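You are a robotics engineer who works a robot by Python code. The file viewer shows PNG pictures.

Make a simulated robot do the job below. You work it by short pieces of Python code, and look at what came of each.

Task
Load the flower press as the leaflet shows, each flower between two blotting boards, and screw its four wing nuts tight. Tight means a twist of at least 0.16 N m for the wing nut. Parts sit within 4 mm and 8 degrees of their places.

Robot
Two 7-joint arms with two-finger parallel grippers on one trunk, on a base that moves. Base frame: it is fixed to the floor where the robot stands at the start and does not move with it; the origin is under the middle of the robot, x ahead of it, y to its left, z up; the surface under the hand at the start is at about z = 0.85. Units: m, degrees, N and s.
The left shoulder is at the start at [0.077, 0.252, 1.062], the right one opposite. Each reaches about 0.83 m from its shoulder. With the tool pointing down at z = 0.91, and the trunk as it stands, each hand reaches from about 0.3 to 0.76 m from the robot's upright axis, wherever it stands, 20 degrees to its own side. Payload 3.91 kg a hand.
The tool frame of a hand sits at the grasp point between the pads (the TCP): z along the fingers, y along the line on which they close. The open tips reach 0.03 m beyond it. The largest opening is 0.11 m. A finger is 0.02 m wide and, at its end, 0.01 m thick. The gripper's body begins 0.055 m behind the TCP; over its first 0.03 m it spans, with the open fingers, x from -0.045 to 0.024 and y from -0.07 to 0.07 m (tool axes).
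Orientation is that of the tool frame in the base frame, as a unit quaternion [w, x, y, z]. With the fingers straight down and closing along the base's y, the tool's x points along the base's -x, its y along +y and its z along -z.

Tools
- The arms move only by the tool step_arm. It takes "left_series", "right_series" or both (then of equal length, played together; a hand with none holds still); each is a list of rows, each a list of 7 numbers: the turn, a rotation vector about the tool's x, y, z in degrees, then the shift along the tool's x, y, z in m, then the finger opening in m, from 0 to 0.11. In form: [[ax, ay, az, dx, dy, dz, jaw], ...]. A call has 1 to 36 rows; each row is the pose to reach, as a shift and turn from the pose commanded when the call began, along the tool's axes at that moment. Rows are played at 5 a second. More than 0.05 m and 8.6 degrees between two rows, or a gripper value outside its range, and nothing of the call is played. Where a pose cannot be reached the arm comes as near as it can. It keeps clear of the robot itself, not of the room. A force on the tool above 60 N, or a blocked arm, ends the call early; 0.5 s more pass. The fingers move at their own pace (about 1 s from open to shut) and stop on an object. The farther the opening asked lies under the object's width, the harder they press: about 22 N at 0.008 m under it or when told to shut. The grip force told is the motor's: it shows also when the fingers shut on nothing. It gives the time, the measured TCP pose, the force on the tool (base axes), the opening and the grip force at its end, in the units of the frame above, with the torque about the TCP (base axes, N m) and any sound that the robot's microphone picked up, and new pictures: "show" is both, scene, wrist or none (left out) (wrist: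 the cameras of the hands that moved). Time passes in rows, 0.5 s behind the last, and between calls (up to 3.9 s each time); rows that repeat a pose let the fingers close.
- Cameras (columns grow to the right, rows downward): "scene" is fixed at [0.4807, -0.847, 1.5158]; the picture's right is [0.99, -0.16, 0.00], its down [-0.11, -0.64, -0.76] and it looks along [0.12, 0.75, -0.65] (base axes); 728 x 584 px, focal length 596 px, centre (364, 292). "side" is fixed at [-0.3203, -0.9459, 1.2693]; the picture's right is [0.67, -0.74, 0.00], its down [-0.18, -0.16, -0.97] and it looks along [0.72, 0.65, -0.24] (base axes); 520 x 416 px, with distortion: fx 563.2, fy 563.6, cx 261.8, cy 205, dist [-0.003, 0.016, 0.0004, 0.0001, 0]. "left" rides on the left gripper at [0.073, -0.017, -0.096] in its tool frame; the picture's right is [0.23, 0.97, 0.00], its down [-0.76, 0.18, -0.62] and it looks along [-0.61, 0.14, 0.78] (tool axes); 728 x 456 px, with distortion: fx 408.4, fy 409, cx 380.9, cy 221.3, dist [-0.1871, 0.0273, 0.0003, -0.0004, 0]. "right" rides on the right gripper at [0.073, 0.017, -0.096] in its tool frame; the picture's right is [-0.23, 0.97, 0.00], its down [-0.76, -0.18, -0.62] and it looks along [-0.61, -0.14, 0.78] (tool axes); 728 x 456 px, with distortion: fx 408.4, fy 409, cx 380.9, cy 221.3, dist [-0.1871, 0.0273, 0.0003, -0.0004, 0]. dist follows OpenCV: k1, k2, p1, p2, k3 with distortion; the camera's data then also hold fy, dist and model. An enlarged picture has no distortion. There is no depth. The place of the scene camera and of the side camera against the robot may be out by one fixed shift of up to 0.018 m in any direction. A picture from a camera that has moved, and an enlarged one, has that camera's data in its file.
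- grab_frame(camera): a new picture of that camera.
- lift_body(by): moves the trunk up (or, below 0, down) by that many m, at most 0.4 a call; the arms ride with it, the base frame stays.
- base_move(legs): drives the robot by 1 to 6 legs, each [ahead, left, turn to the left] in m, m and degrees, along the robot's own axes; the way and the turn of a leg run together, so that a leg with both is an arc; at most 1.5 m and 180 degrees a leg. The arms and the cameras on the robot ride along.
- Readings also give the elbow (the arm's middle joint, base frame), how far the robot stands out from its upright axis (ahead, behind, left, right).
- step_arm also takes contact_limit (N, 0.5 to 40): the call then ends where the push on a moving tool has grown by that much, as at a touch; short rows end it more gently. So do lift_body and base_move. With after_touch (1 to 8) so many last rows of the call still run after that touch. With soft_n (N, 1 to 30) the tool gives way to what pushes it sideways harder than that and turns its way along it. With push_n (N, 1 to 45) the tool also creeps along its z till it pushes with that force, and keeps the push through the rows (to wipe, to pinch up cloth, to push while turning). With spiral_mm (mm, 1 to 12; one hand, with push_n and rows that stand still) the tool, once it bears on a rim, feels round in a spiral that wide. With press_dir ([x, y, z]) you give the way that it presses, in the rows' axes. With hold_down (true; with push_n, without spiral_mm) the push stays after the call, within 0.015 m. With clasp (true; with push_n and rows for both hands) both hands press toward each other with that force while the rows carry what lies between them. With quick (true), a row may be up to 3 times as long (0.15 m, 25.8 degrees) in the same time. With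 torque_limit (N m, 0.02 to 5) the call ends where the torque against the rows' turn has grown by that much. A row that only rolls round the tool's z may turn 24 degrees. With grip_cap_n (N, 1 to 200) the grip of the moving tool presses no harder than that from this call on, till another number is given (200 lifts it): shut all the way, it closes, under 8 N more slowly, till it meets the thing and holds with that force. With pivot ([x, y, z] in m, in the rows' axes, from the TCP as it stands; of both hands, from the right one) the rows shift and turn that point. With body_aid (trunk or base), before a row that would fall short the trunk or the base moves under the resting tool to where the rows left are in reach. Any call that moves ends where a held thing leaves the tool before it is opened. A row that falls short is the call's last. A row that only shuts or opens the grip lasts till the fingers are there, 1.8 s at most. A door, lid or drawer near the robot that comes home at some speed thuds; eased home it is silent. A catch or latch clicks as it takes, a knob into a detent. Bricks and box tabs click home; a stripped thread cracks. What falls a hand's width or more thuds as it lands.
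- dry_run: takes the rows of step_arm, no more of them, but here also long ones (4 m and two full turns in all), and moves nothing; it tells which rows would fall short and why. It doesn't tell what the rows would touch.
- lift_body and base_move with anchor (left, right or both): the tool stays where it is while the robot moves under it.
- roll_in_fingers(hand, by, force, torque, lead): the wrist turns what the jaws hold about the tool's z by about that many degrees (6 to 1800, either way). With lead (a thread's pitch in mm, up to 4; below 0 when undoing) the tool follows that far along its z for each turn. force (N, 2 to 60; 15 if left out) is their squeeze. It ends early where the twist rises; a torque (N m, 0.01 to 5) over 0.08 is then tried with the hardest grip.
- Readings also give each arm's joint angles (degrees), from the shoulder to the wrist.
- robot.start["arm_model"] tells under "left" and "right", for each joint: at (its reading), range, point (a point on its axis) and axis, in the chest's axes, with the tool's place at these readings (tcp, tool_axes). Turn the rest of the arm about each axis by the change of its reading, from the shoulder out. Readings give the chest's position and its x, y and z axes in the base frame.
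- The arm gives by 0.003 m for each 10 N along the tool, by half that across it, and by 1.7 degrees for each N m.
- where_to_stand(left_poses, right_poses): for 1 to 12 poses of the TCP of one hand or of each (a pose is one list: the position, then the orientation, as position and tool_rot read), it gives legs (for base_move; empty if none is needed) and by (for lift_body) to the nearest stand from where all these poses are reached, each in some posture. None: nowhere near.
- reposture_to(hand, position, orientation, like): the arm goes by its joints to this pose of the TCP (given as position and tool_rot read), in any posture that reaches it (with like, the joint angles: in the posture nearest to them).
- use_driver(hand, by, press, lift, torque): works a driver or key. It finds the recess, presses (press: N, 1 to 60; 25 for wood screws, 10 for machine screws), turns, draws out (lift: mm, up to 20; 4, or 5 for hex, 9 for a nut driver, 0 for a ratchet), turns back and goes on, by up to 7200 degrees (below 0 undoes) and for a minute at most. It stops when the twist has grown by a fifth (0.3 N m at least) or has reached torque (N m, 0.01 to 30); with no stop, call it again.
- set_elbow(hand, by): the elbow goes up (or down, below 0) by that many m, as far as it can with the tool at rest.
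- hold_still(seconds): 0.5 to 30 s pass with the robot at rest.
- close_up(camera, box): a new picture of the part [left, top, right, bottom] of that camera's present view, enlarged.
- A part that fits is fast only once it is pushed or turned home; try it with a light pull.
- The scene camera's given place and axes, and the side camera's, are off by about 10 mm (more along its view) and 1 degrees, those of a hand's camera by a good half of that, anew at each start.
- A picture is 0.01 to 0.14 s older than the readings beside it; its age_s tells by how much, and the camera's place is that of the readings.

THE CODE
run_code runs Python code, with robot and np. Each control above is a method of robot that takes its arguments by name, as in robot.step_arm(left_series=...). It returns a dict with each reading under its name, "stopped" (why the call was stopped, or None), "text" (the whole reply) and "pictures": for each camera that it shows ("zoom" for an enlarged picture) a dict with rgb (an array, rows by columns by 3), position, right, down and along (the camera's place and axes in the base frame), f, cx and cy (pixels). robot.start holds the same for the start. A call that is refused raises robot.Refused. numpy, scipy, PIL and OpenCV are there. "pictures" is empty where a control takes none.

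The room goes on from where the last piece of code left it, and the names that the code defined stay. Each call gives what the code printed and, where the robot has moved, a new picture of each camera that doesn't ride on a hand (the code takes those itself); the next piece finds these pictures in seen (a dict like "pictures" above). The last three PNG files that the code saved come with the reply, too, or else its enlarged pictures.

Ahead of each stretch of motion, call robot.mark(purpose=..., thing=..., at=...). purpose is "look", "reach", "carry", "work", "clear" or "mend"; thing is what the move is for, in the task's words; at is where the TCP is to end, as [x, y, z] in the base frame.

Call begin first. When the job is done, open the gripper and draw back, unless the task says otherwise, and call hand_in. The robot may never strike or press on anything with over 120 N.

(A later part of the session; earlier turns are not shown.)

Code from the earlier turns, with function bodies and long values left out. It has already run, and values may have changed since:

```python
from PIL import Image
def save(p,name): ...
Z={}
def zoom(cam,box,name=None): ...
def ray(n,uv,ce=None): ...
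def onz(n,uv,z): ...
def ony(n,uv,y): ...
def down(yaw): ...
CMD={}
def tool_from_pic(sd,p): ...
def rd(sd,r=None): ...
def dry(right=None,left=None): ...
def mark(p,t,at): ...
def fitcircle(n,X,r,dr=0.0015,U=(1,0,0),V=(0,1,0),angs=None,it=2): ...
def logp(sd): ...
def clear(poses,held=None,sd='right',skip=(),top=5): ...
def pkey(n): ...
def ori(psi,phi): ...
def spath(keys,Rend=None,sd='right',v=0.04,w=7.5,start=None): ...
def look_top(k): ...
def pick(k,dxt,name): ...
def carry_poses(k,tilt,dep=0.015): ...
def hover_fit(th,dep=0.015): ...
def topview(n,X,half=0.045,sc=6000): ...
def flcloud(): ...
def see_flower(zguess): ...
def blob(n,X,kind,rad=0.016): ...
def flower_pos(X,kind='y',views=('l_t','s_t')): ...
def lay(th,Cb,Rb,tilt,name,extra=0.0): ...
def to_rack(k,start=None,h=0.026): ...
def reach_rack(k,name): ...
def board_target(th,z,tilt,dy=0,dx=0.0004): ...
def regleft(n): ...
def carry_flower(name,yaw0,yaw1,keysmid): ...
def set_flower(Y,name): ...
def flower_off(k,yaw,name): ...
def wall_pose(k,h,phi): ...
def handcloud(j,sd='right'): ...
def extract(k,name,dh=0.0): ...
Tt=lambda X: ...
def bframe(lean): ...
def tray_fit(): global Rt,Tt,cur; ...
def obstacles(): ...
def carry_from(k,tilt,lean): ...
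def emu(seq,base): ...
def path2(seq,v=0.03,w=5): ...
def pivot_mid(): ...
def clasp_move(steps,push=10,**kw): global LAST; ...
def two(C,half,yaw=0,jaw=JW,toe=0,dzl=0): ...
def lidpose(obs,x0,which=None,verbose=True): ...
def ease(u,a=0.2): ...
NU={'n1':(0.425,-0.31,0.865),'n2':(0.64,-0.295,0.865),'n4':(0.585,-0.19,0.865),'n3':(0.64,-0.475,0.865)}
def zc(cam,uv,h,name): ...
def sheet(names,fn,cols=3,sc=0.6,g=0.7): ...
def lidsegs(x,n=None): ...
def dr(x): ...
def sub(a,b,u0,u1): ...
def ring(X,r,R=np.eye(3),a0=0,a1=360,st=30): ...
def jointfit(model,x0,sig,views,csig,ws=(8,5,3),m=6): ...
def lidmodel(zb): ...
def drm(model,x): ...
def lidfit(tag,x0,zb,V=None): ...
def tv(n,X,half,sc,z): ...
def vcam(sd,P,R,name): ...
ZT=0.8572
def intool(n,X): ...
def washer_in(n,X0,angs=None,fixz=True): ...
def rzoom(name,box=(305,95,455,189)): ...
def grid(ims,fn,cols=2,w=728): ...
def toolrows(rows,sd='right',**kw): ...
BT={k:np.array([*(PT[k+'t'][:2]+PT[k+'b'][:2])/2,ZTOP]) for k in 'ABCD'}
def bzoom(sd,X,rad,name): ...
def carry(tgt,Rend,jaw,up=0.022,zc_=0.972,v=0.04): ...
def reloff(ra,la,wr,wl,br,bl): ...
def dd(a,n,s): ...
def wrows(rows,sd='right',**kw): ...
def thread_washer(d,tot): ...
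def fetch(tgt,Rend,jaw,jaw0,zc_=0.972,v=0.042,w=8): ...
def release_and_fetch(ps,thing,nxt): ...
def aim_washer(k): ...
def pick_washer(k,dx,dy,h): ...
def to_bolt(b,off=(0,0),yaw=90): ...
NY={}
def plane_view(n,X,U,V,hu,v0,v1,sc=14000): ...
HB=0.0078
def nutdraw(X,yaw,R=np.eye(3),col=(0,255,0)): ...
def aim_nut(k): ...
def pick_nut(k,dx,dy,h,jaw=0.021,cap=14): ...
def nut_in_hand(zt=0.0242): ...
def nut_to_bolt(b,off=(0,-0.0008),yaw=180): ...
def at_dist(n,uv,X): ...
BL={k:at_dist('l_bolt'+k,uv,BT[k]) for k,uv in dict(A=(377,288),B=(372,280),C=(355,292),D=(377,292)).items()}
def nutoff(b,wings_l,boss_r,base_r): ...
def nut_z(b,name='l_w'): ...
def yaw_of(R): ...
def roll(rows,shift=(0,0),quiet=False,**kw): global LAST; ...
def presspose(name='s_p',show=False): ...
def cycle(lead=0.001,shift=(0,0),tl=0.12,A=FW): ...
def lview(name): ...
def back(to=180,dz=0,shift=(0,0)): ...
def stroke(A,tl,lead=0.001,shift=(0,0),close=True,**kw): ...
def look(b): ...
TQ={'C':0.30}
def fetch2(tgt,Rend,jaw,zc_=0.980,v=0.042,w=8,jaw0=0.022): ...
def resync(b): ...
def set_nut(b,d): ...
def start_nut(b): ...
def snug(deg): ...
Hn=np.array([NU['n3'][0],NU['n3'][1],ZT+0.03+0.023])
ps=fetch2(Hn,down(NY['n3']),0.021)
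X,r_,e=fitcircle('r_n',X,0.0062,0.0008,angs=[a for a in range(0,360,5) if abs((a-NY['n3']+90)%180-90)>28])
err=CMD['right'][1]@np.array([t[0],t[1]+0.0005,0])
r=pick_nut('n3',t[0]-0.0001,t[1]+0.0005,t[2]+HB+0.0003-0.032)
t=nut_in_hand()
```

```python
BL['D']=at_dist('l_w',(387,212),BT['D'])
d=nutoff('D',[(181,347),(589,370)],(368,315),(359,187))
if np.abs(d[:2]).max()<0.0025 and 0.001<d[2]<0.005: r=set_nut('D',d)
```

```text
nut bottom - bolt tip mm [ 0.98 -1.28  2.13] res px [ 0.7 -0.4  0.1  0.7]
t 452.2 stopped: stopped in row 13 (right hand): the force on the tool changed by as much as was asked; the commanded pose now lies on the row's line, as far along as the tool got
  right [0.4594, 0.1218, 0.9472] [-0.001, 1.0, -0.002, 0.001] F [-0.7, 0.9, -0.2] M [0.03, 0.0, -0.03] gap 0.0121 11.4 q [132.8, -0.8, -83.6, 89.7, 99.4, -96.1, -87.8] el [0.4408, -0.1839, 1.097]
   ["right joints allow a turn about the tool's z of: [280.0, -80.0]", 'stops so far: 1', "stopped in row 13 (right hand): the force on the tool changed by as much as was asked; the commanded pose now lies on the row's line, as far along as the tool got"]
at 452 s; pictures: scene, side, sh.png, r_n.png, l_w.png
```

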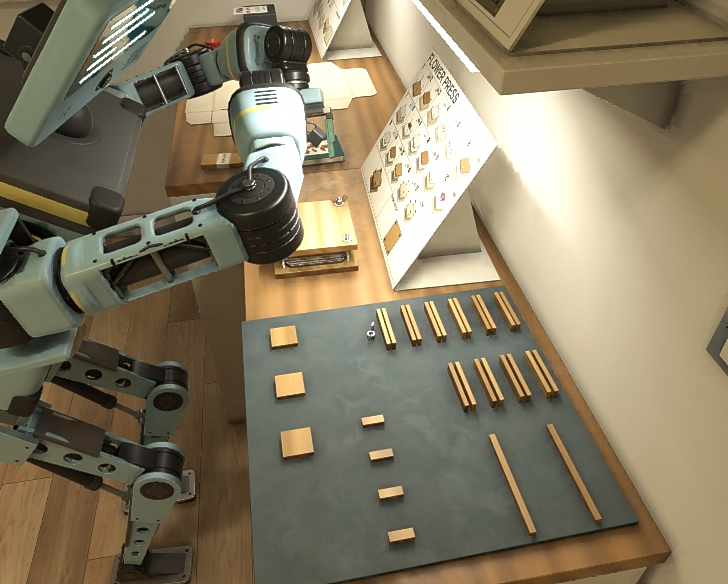

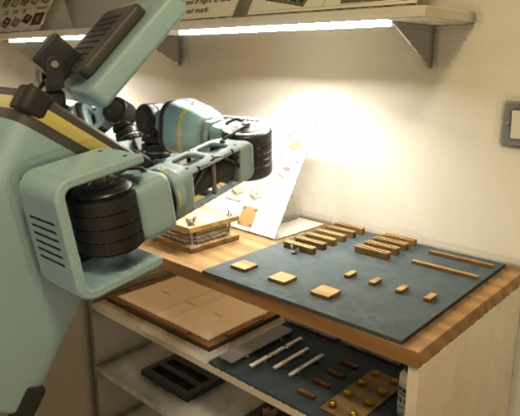

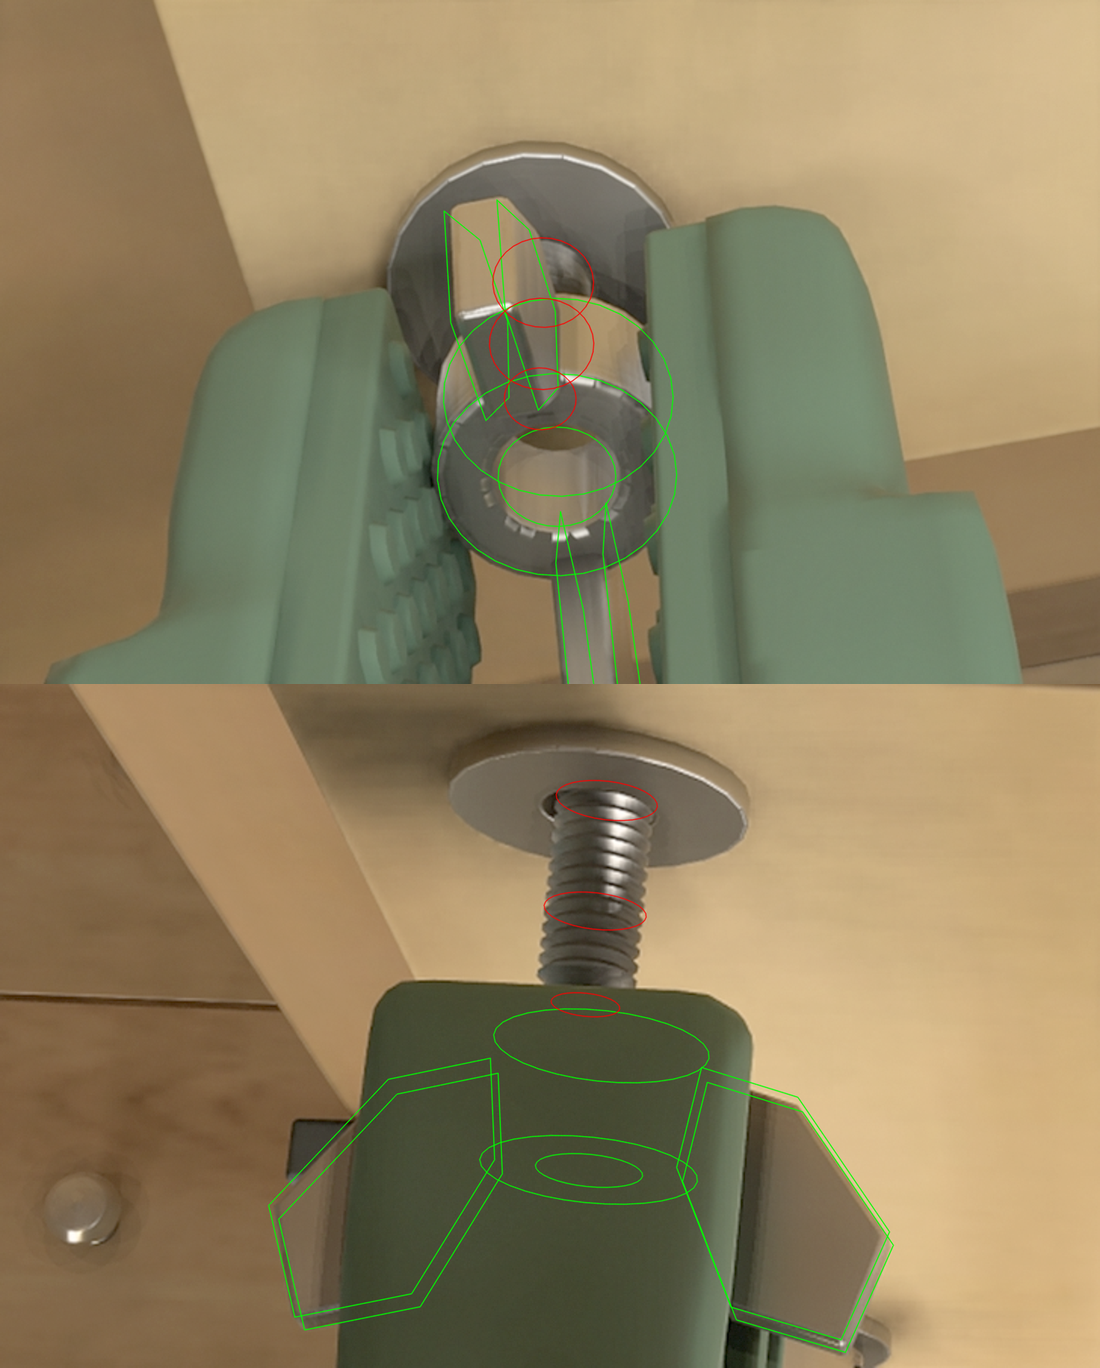

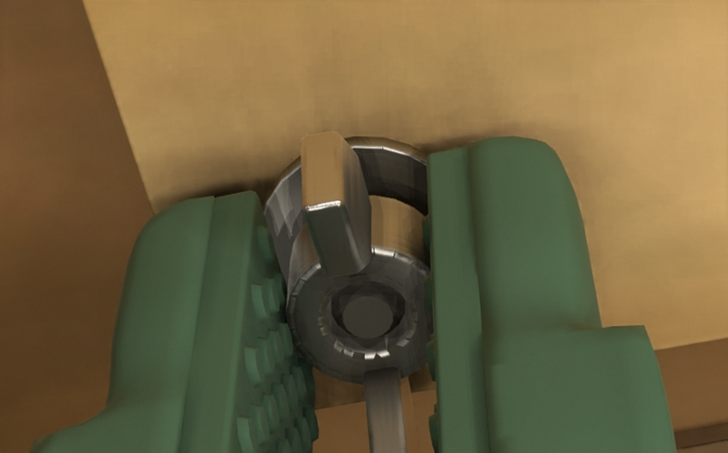

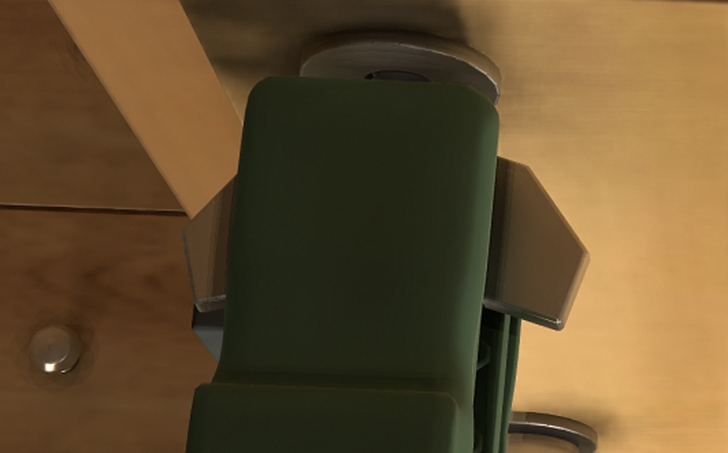

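```python
r=start_nut('D'); ims=look('D')
if not r['stopped']:
    r=cycle(lead=0.0009,tl=0.15); ims+=look('D')
grid(ims,'sh.png')
```

```text
t 455.0 yaw 0.0 [0.4588, 0.1221, 0.9469] F [-0.7, 0.1, 3.2] M [-0.04, 0.04, 0.03] gap 0.0117 12.5
t 457.7 yaw 180.0 [0.4594, 0.122, 0.9469] F [-0.1, 1.5, 0.0] M [-0.02, -0.03, 0.02] gap 0.0323 0.0
t 460.8 yaw -0.1 [0.4598, 0.1214, 0.9456] F [-1.1, 0.3, 0.3] M [0.09, 0.04, 0.08] gap 0.0118 14.0
t 463.8 yaw 180.0 [0.4603, 0.1216, 0.9465] F [0.2, 0.6, -0.7] M [-0.04, 0.03, 0.0] gap 0.0319 0.2
at 464 s; pictures: scene, side, r_n.png, sh.png
```

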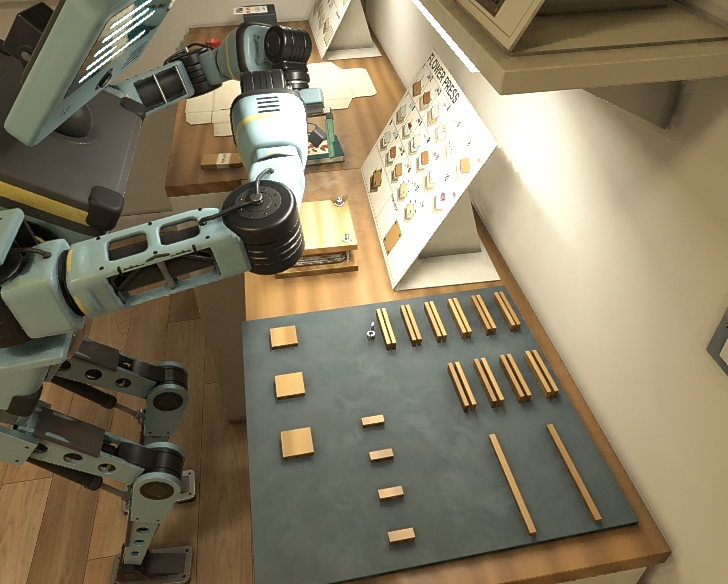

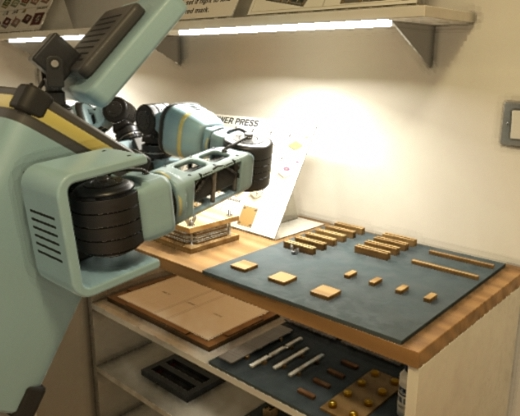

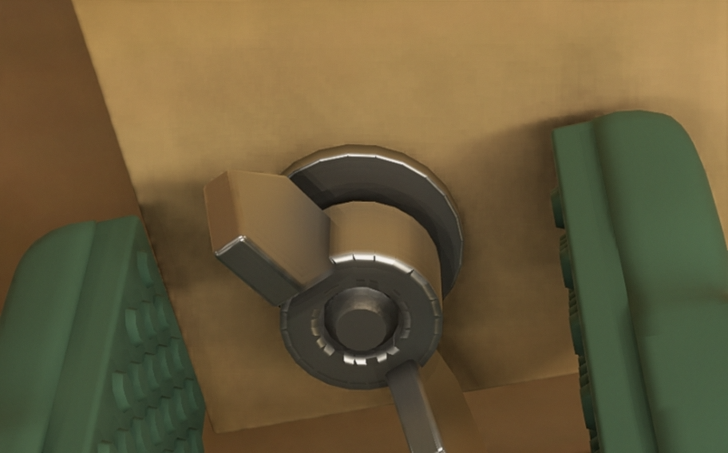

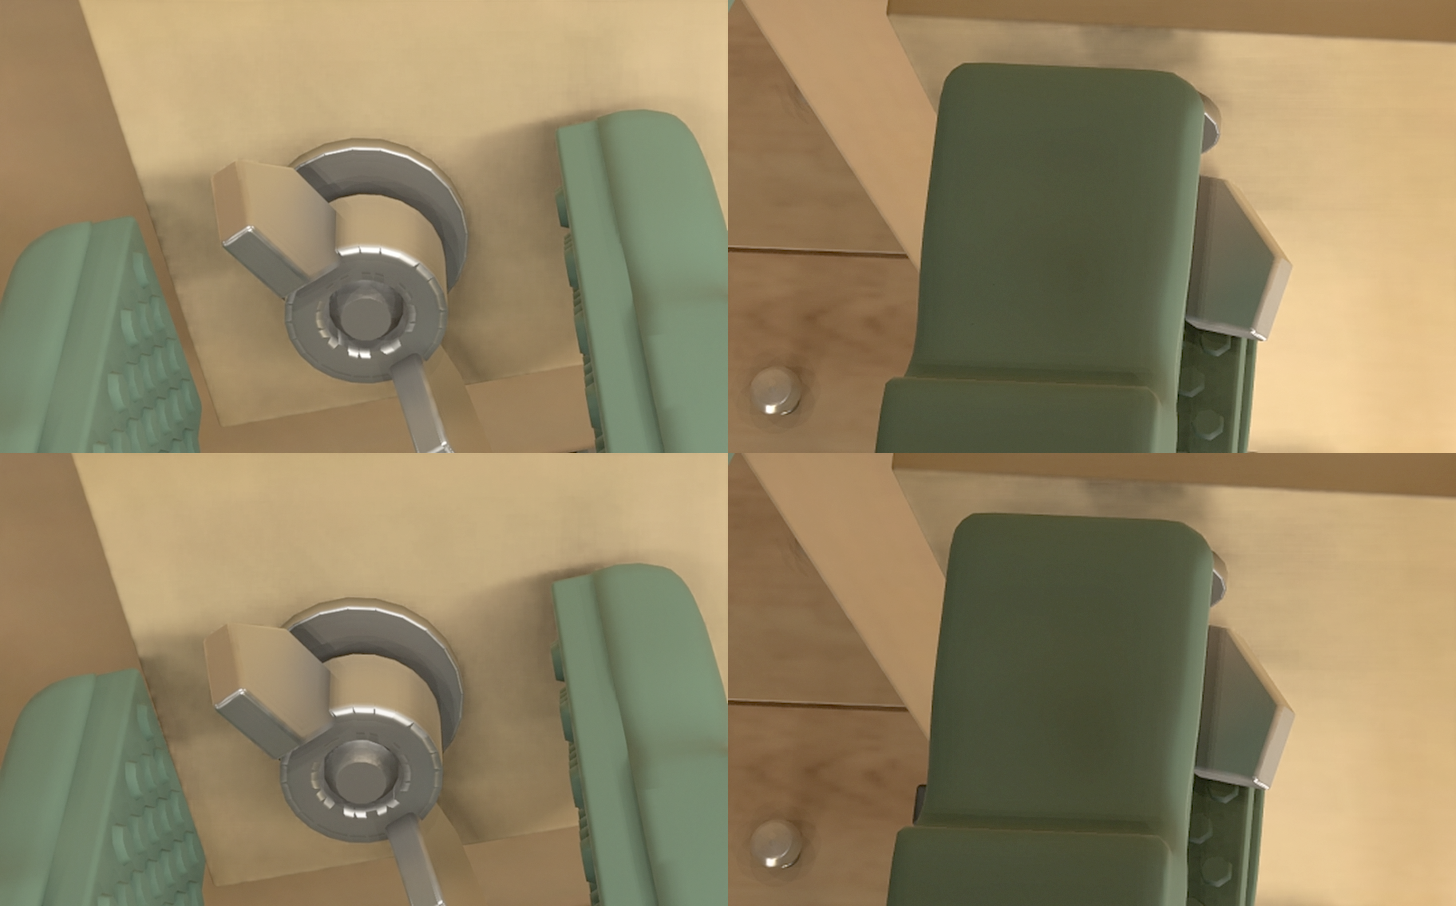

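```python
def run_down(b,shift):
    ims=[]
    for i in range(5):
        r=cycle(lead=0.0009,tl=0.15,shift=shift if i==0 else (0,0))
        if r['stopped']: return r,look(b)
    ims+=look(b)
    r=stroke([6,22,40,58,76,94,110,124,136,146,154]+list(range(160,226,5)),0.17); ims+=look(b); return r,ims
r,ims=run_down('D',(-0.0003,-0.0003)); zoom('scene',[262,192,372,280],'s_p'); grid(ims,'sh.png')
```

```text
t 466.9 yaw -0.2 [0.4598, 0.1224, 0.9449] F [0.5, -0.2, -0.5] M [-0.03, 0.01, 0.02] gap 0.0117 13.9
t 469.4 yaw 179.9 [0.4595, 0.122, 0.9444] F [0.4, 1.2, -0.1] M [0.02, -0.01, 0.0] gap 0.0325 0.1
t 472.4 yaw -0.1 [0.4613, 0.1225, 0.9454] F [0.2, -0.8, 0.6] M [0.02, 0.0, 0.02] gap 0.0117 13.6
t 475.3 yaw 180.2 [0.4587, 0.1228, 0.9443] F [1.1, 0.1, -0.5] M [0.01, 0.03, 0.01] gap 0.0317 0.0
t 478.4 yaw -0.2 [0.4589, 0.1217, 0.9423] F [-1.2, 1.4, -0.6] M [0.01, -0.03, 0.05] gap 0.0116 13.5
t 481.2 yaw 179.9 [0.4598, 0.1212, 0.9455] F [0.2, -0.4, -1.1] M [0.02, 0.0, 0.0] gap 0.0316 0.1
t 484.3 yaw -0.1 [0.4587, 0.1221, 0.9453] F [0.3, -0.4, 4.7] M [0.0, 0.01, 0.06] gap 0.0115 13.6
t 487.0 yaw 180.0 [0.4603, 0.1225, 0.944] F [-0.5, -0.1, 0.7] M [0.0, 0.0, -0.03] gap 0.0314 0.0
t 489.8 yaw -0.5 [0.4602, 0.1227, 0.9444] F [1.1, 1.8, -0.7] M [-0.02, 0.02, 0.02] gap 0.0118 13.7
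t 492.7 yaw 179.9 [0.4599, 0.1224, 0.9438] F [0.0, -0.2, 0.3] M [0.02, -0.01, -0.02] gap 0.0317 0.0
t 498.2 stopped: stopped in row 20 (right hand): the torque grew by the amount asked; the commanded pose is now the measured one
  right [0.46, 0.1214, 0.9415] [0.0, 0.092, 0.996, 0.0] F [-0.4, -0.6, 1.0] M [0.01, 0.04, -0.01] gap 0.0117 13.0 q [136.6, -0.8, -86.4, 89.5, 102.6, -93.5, 102.1] el [0.4385, -0.187, 1.1087]
   ["right joints allow a turn about the tool's z of: [70.0, -270.0]", 'stops so far: 1', 'stopped in row 20 (right hand): the torque grew by the amount asked; the commanded pose is now the measured one']
at 498 s; pictures: scene, side, r_n.png, s_p.png, sh.png
```

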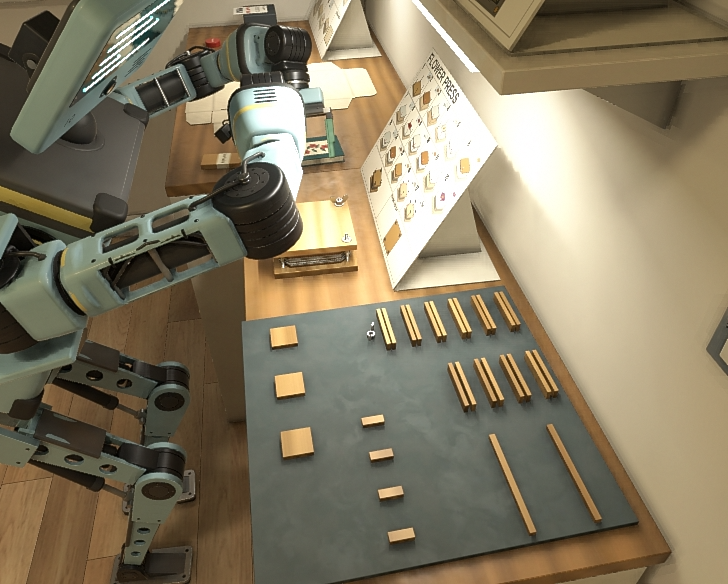

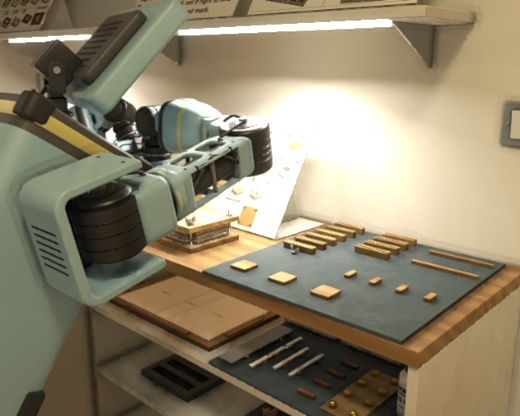

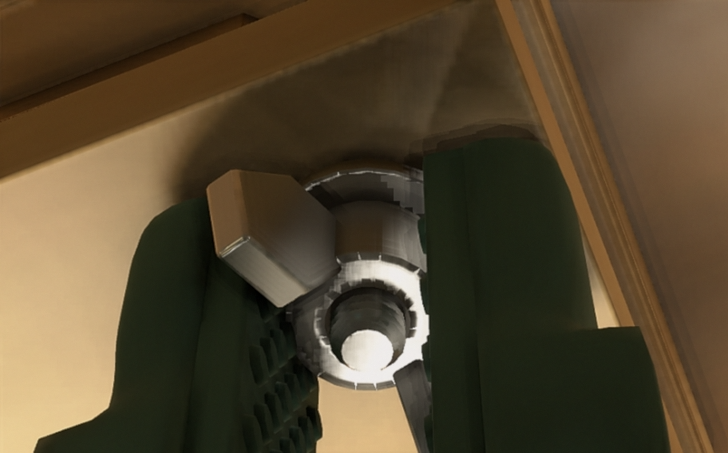

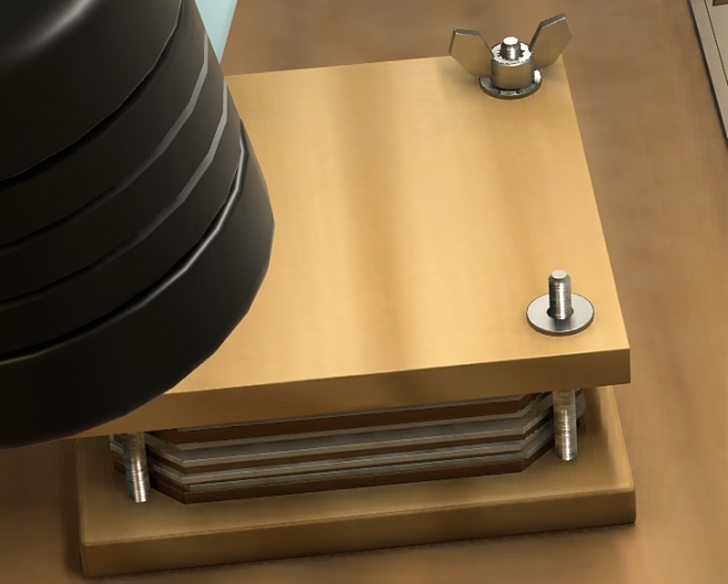

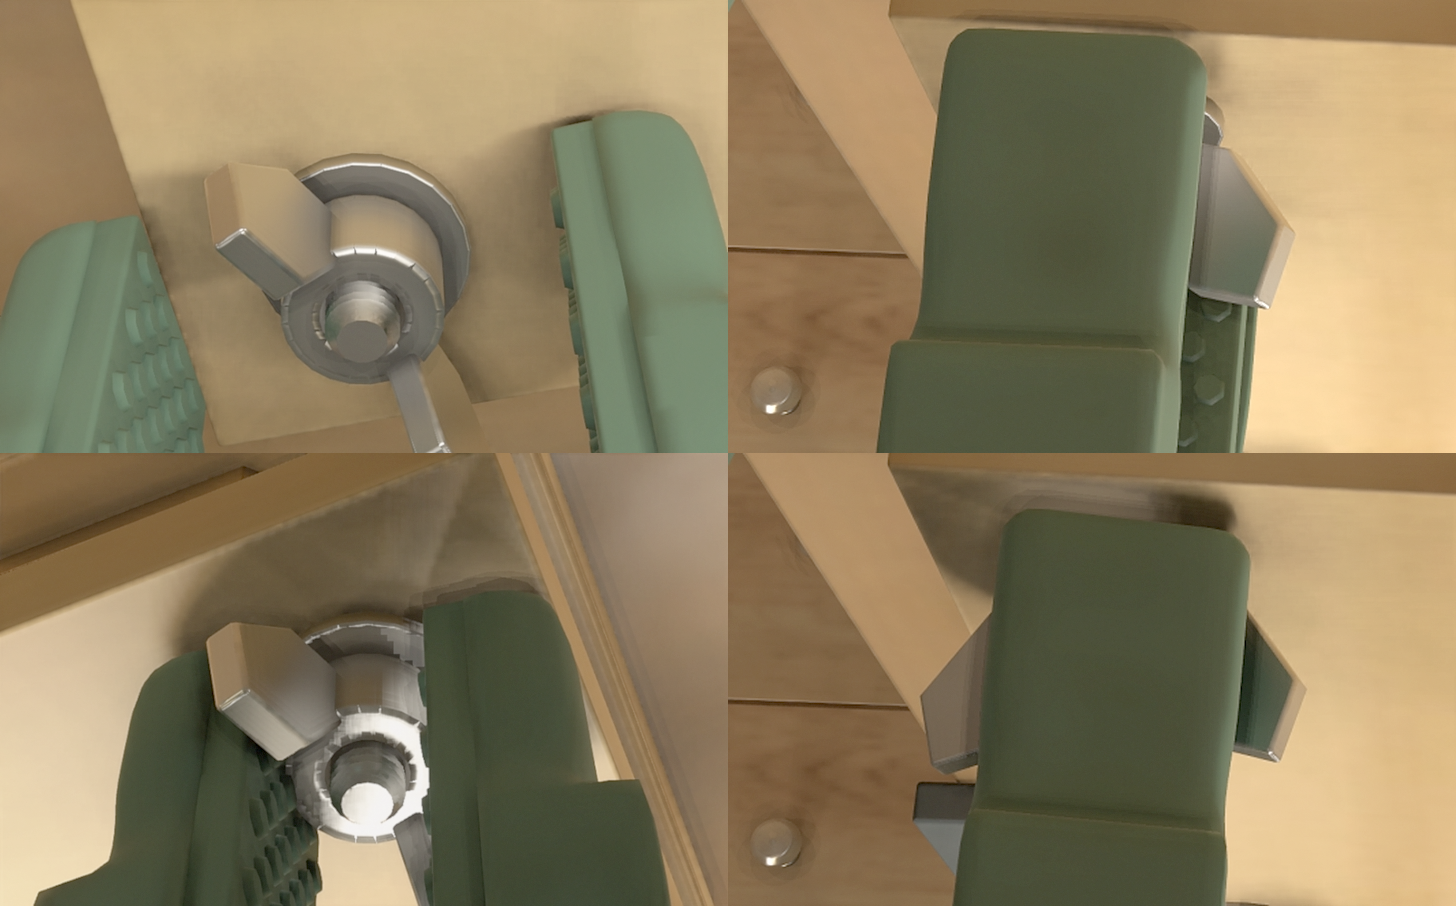

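```python
r=snug(9); ims=look('D'); zoom('scene',[262,192,372,280],'s_p'); grid(ims,'sh.png'); print(r['chest position'],r['trunk travel left (down, up)'])
```

```text
t 499.0 yaw -18.8 [0.46, 0.1214, 0.9415] F [0.1, 0.0, 0.5] M [0.01, 0.02, 0.24] gap 0.0118 14.1
[0.0972, 0.0306, 1.0438] [-0.297, 0.217]
at 499 s; pictures: scene, side, r_n.png, s_p.png, sh.png
```

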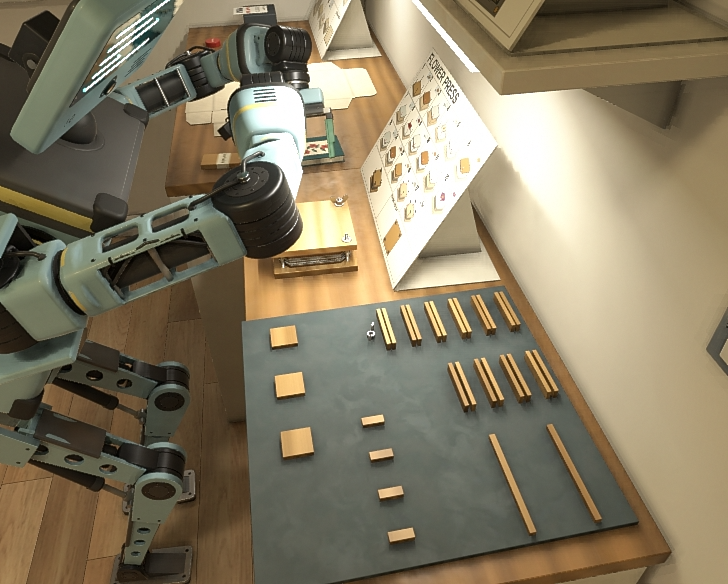

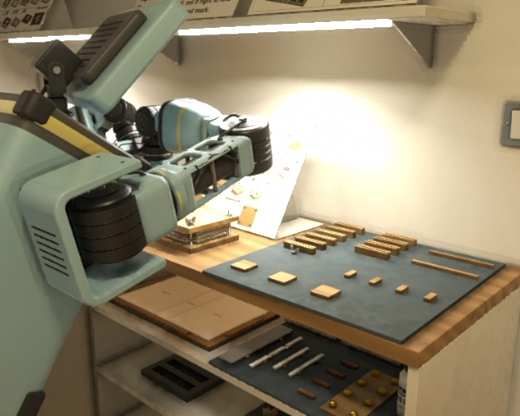

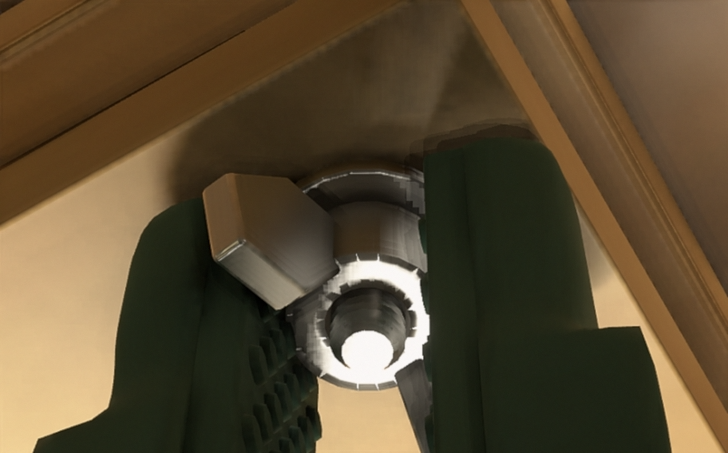

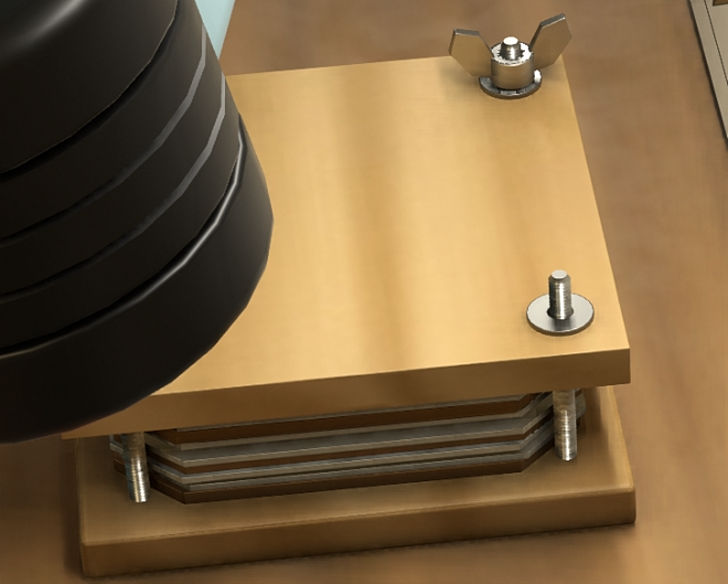

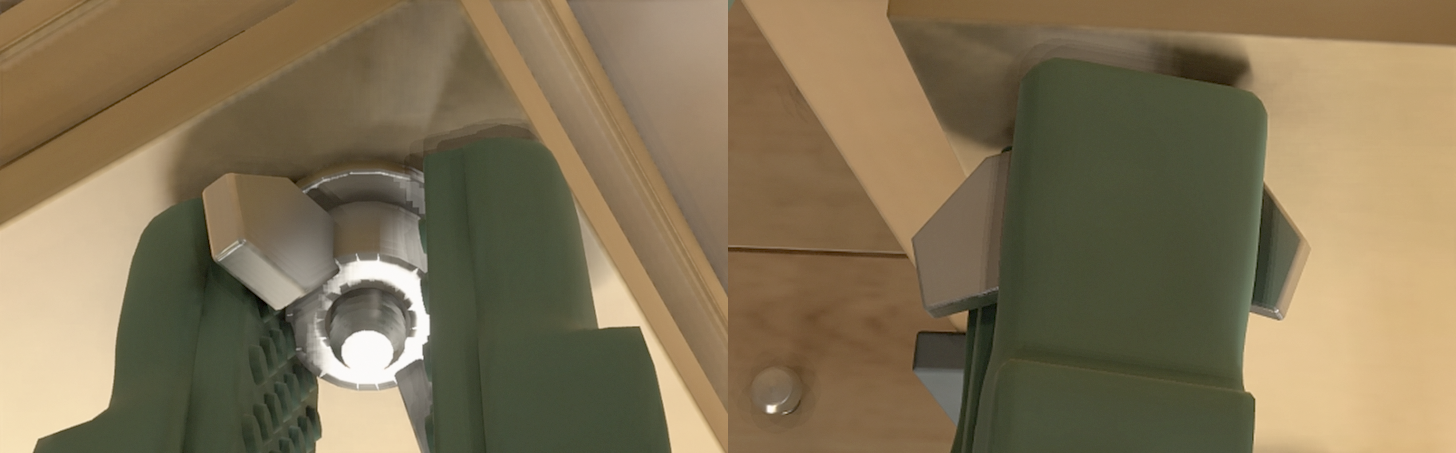

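```python
r=robot.hold_still(seconds=0.5); LAST=r; print(r['right_moment'],r['right_mean force'])
bzoom('scene',NU['n4'],0.03,'s_n4b'); bzoom('left',NU['n4']+[0.006,0,0],0.025,'l_n4b')
X=NU['n4']; Image.fromarray(tv('s_n4b',(X[0]+0.004,X[1]),0.03,16000,ZT+0.0165)).save('o1.png'); save(Z['l_n4b'],'l_w.png')
```

```text
[-0.02, 0.01, 0.25] [0.04, -0.29, -0.16]
at 500 s; pictures: scene, side, o1.png, l_w.png
```

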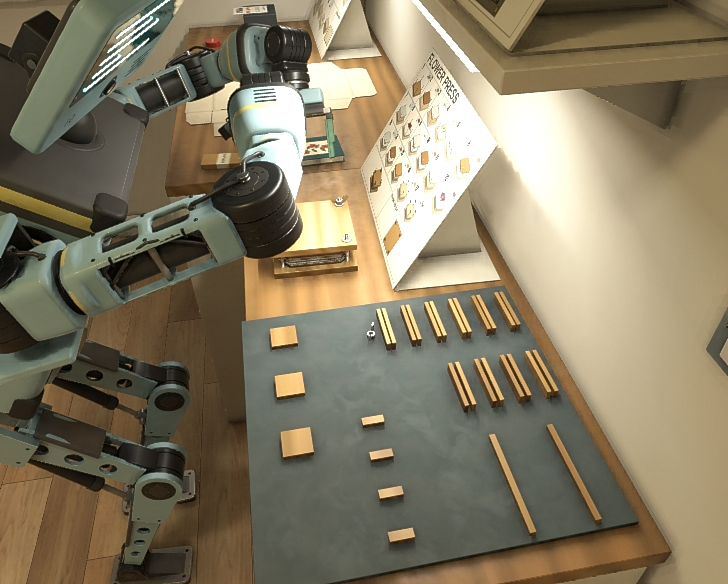

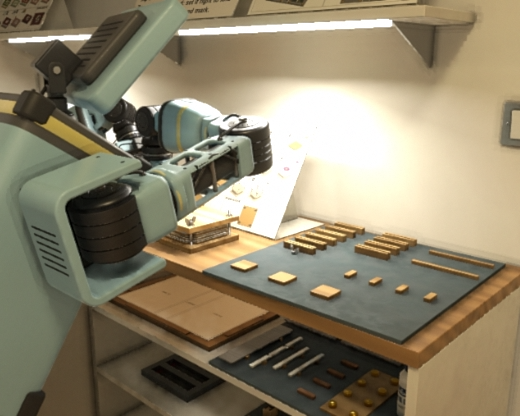

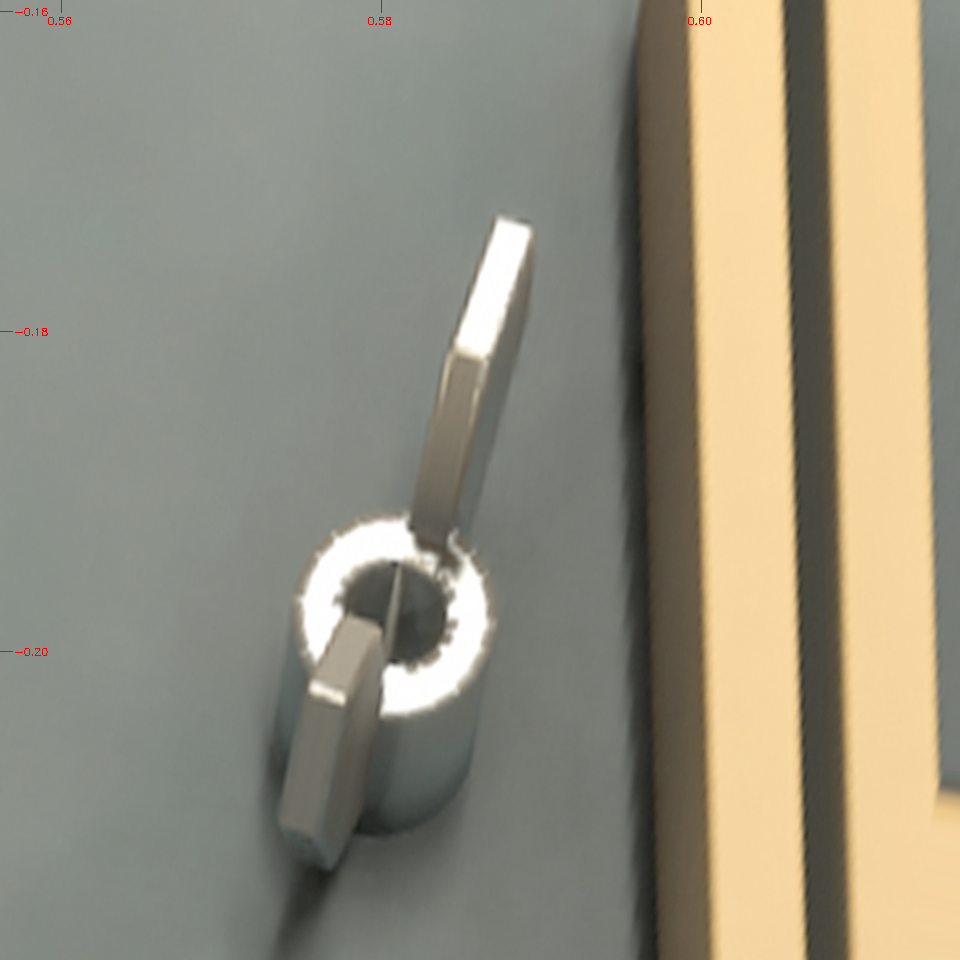

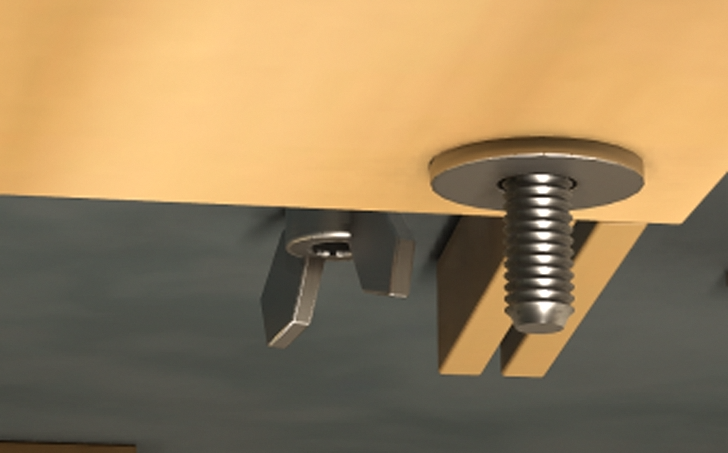

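```python
TQ['D']=0.245; resync('D')
Hn=np.array([NU['n4'][0]-0.0008,NU['n4'][1],ZT+0.03+0.023])
ps=fetch2(Hn,down(91.5),0.016); r=dry(right=ps); clear(ps[4:]); print(np.round([p[0] for p in ps[-5:]],3))
if 'every row' in r['text']:
    r=release_and_fetch(ps,'wing nut','wing nut'); logp('right')
    rzoom('r_n',(280,90,460,203)); bzoom('left',NU['n4']+[0.004,0,0.012],0.025,'l_w'); save(Z['l_w'],'l_w.png'); bzoom('scene',NU['n4']+[0.004,0,0.012],0.03,'s_w'); save(Z['s_w'],'s_w.png')
```

```text
cmd-BT [-2.5 -0.2 21.3] meas-BT [ 0.1 -1.1 18.9] -19.6 -18.8
every row is in reach
  clear: [(('fing', 'stuff'), 6, 15), (('fing', 'railsW'), 6, 15), (('fing', 'mat'), 23, 15), (('fing', 'boltD'), 24, 0), (('fing', 'table'), 29, 15)]
[[ 0.55  -0.111  0.953]
 [ 0.559 -0.132  0.944]
 [ 0.567 -0.152  0.936]
 [ 0.576 -0.176  0.921]
 [ 0.581 -0.189  0.91 ]]
t 504.3 stopped: None
  right [0.5823, -0.1875, 0.9104] [-0.002, 0.718, -0.696, 0.0] F [-0.7, 0.5, 0.0] M [0.0, 0.02, 0.02] gap 0.0165 0.0 q [125.6, 41.8, -81.1, 96.3, 92.4, -99.5, -36.5] el [0.3841, -0.4187, 1.0463]
   ["right joints allow a turn about the tool's z of: [210.0, -130.0]", 'stops so far: 1']
  cam-cmd mm [1.3 2.  1. ] deg [ 0.3  -0.17  0.17] | read-cmd [1.  1.8 0.2] [ 0.16 -0.16  0.28]
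at 504 s; pictures: scene, side, r_n.png, l_w.png, s_w.png
```

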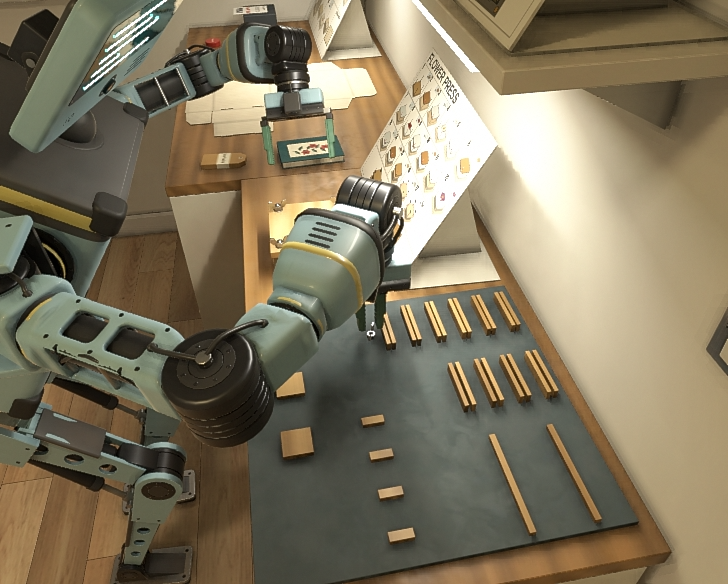

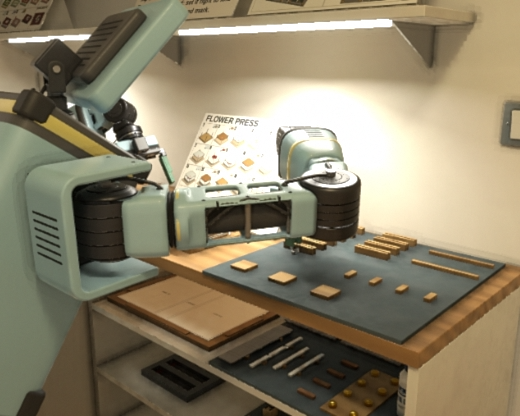

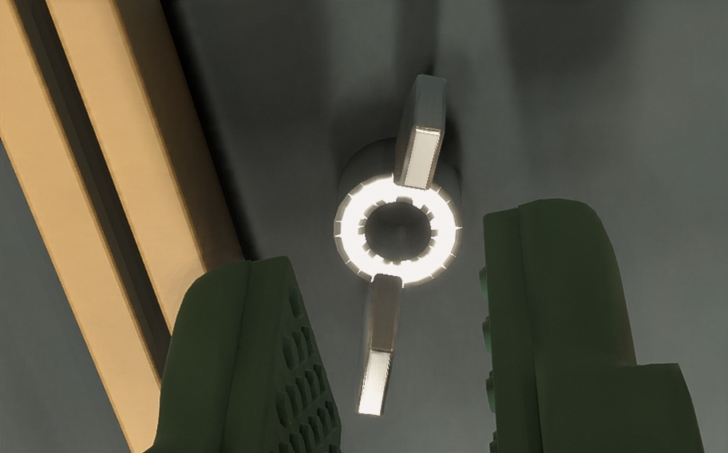

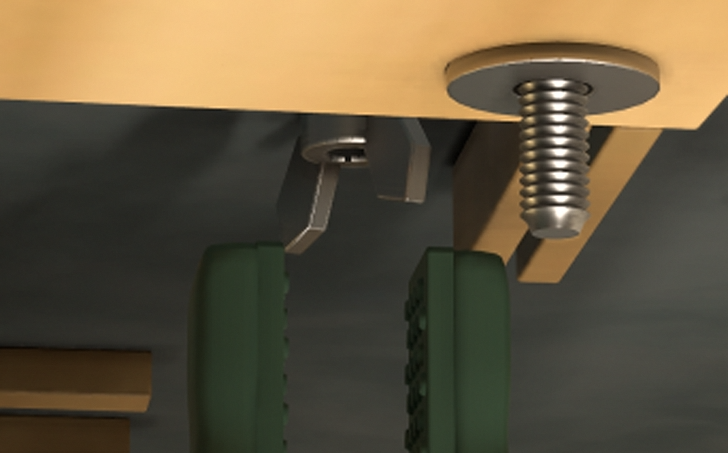

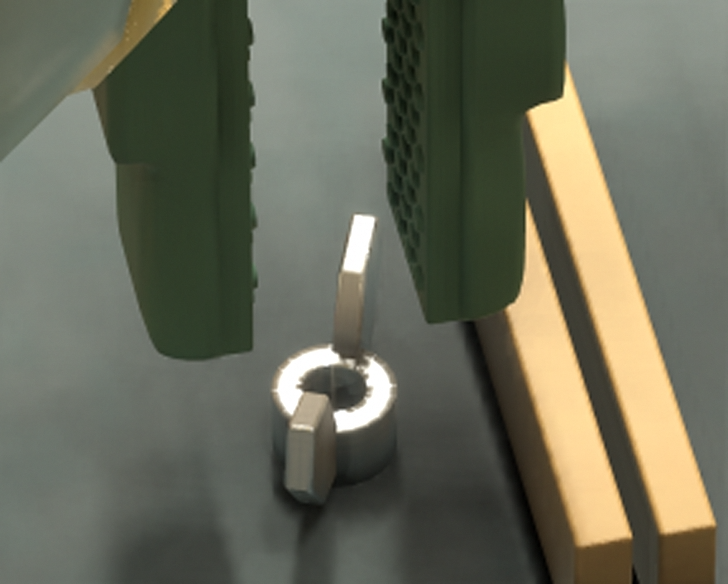

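```python
X=onz('r_n',(398,230),NU['n4'][2]); X,r_,e=fitcircle('r_n',X,0.0063,0.0004,angs=[a for a in range(0,360,5) if abs((a-NY['n4']+90)%180-90)>28]); t=intool('r_n',X); print('boss',np.round(t*1e3,2),r_,e)
for uv in((110,0),(157,135),(205,268)): print('rail top edge',np.round(intool('r_n',onz('r_n',uv,ZT+0.0165))*1e3,2))
P,R=tool_from_pic('right',Z['r_n'])
def on_toolx(uv,x):
    c,dv=ray('r_n',uv); c=R.T@(c-P); dv=R.T@dv; return np.round((c+dv*(x-c[0])/dv[0])*1e3,2)
print('finger -y inner',on_toolx((289,257),0.0095),'outer',on_toolx((172,335),0.008),on_toolx((160,410),0.008),'| +y inner',on_toolx((484,215),0.0095))
print('scene: finger inner',np.round(ony('s_w',(428,321),-0.1975),4),'outer',np.round(ony('s_w',(523,280),-0.196),4),'boss',np.round(onz('s_w',(335,387),NU['n4'][2]),4),'rail',np.round(onz('s_w',(577,548),ZT+0.0165),4),np.round(onz('s_w',(511,330),ZT+0.0165),4))
```

```text
boss [ 1.49 -1.69 46.03] 0.006203972643608533 4.622807678931118e-05
rail top edge [ 32.93 -19.22  37.42]
rail top edge [ 20.17 -19.32  37.49]
rail top edge [  6.04 -19.26  37.56]
finger -y inner [ 9.5  -9.35 29.68] outer [  8.   -20.03  22.63] [  8.   -19.56  10.84] | +y inner [ 9.5   8.61 30.04]
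scene: finger inner [ 0.5905 -0.1975  0.8814] outer [ 0.6006 -0.196   0.8841] boss [ 0.5823 -0.1891  0.8652] rail [ 0.6008 -0.2241  0.8737] [ 0.6001 -0.1925  0.8737]
at 504 s; pictures: none, as the robot has not moved
```

```python
mark('reach','wing nut',[NU['n4'][0],NU['n4'][1],ZT+0.032])
P0,R0,_=CMD['right']
r=toolrows([(0.0008,0.0009,0.002,0.016),(0.0014,0.0014,0.0045,0.016),(0.0014,0.0014,0.007,0.016),(0.0014,0.0012,0.0095,0.016),(0.0014,0.0006,0.012,0.016),(0.0014,0.0004,0.0135,0.016)],contact_limit=3)
rzoom('r_n',(280,90,460,203)); bzoom('left',NU['n4']+[0.004,0,0.012],0.025,'l_w'); save(Z['l_w'],'l_w.png'); bzoom('scene',NU['n4']+[0.004,0,0.006],0.025,'s_w'); save(Z['s_w'],'s_w.png')
P,R=tool_from_pic('right',Z['r_n']); X=P+R@[0,-0.002,0.0325]
X,r_,e=fitcircle('r_n',X,0.0062,0.0015,angs=[a for a in range(0,360,5) if 28<abs((a-NY['n4']+90)%180-90)<75],it=3); print('boss',np.round(intool('r_n',X)*1e3,2),r_,e)
```

```text
t 506.1 stopped: stopped in row 6 (right hand): the force on the tool changed by as much as was asked; the commanded pose now lies on the row's line, as far along as the tool got
  right [0.5821, -0.1896, 0.9002] [-0.003, 0.716, -0.698, 0.0] F [0.4, -0.2, -0.7] M [0.03, 0.03, 0.02] gap 0.0164 0.1 q [124.6, 42.2, -81.3, 96.8, 91.5, -98.7, -36.4] el [0.3815, -0.4214, 1.0398]
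   ["right joints allow a turn about the tool's z of: [210.0, -130.0]", 'stops so far: 1', "stopped in row 6 (right hand): the force on the tool changed by as much as was asked; the commanded pose now lies on the row's line, as far along as the tool got"]
boss [ 2.35 -1.36 32.49] 0.006001357262847241 5.143556634025319e-05
at 506 s; pictures: scene, side, r_n.png, l_w.png, s_w.png
```

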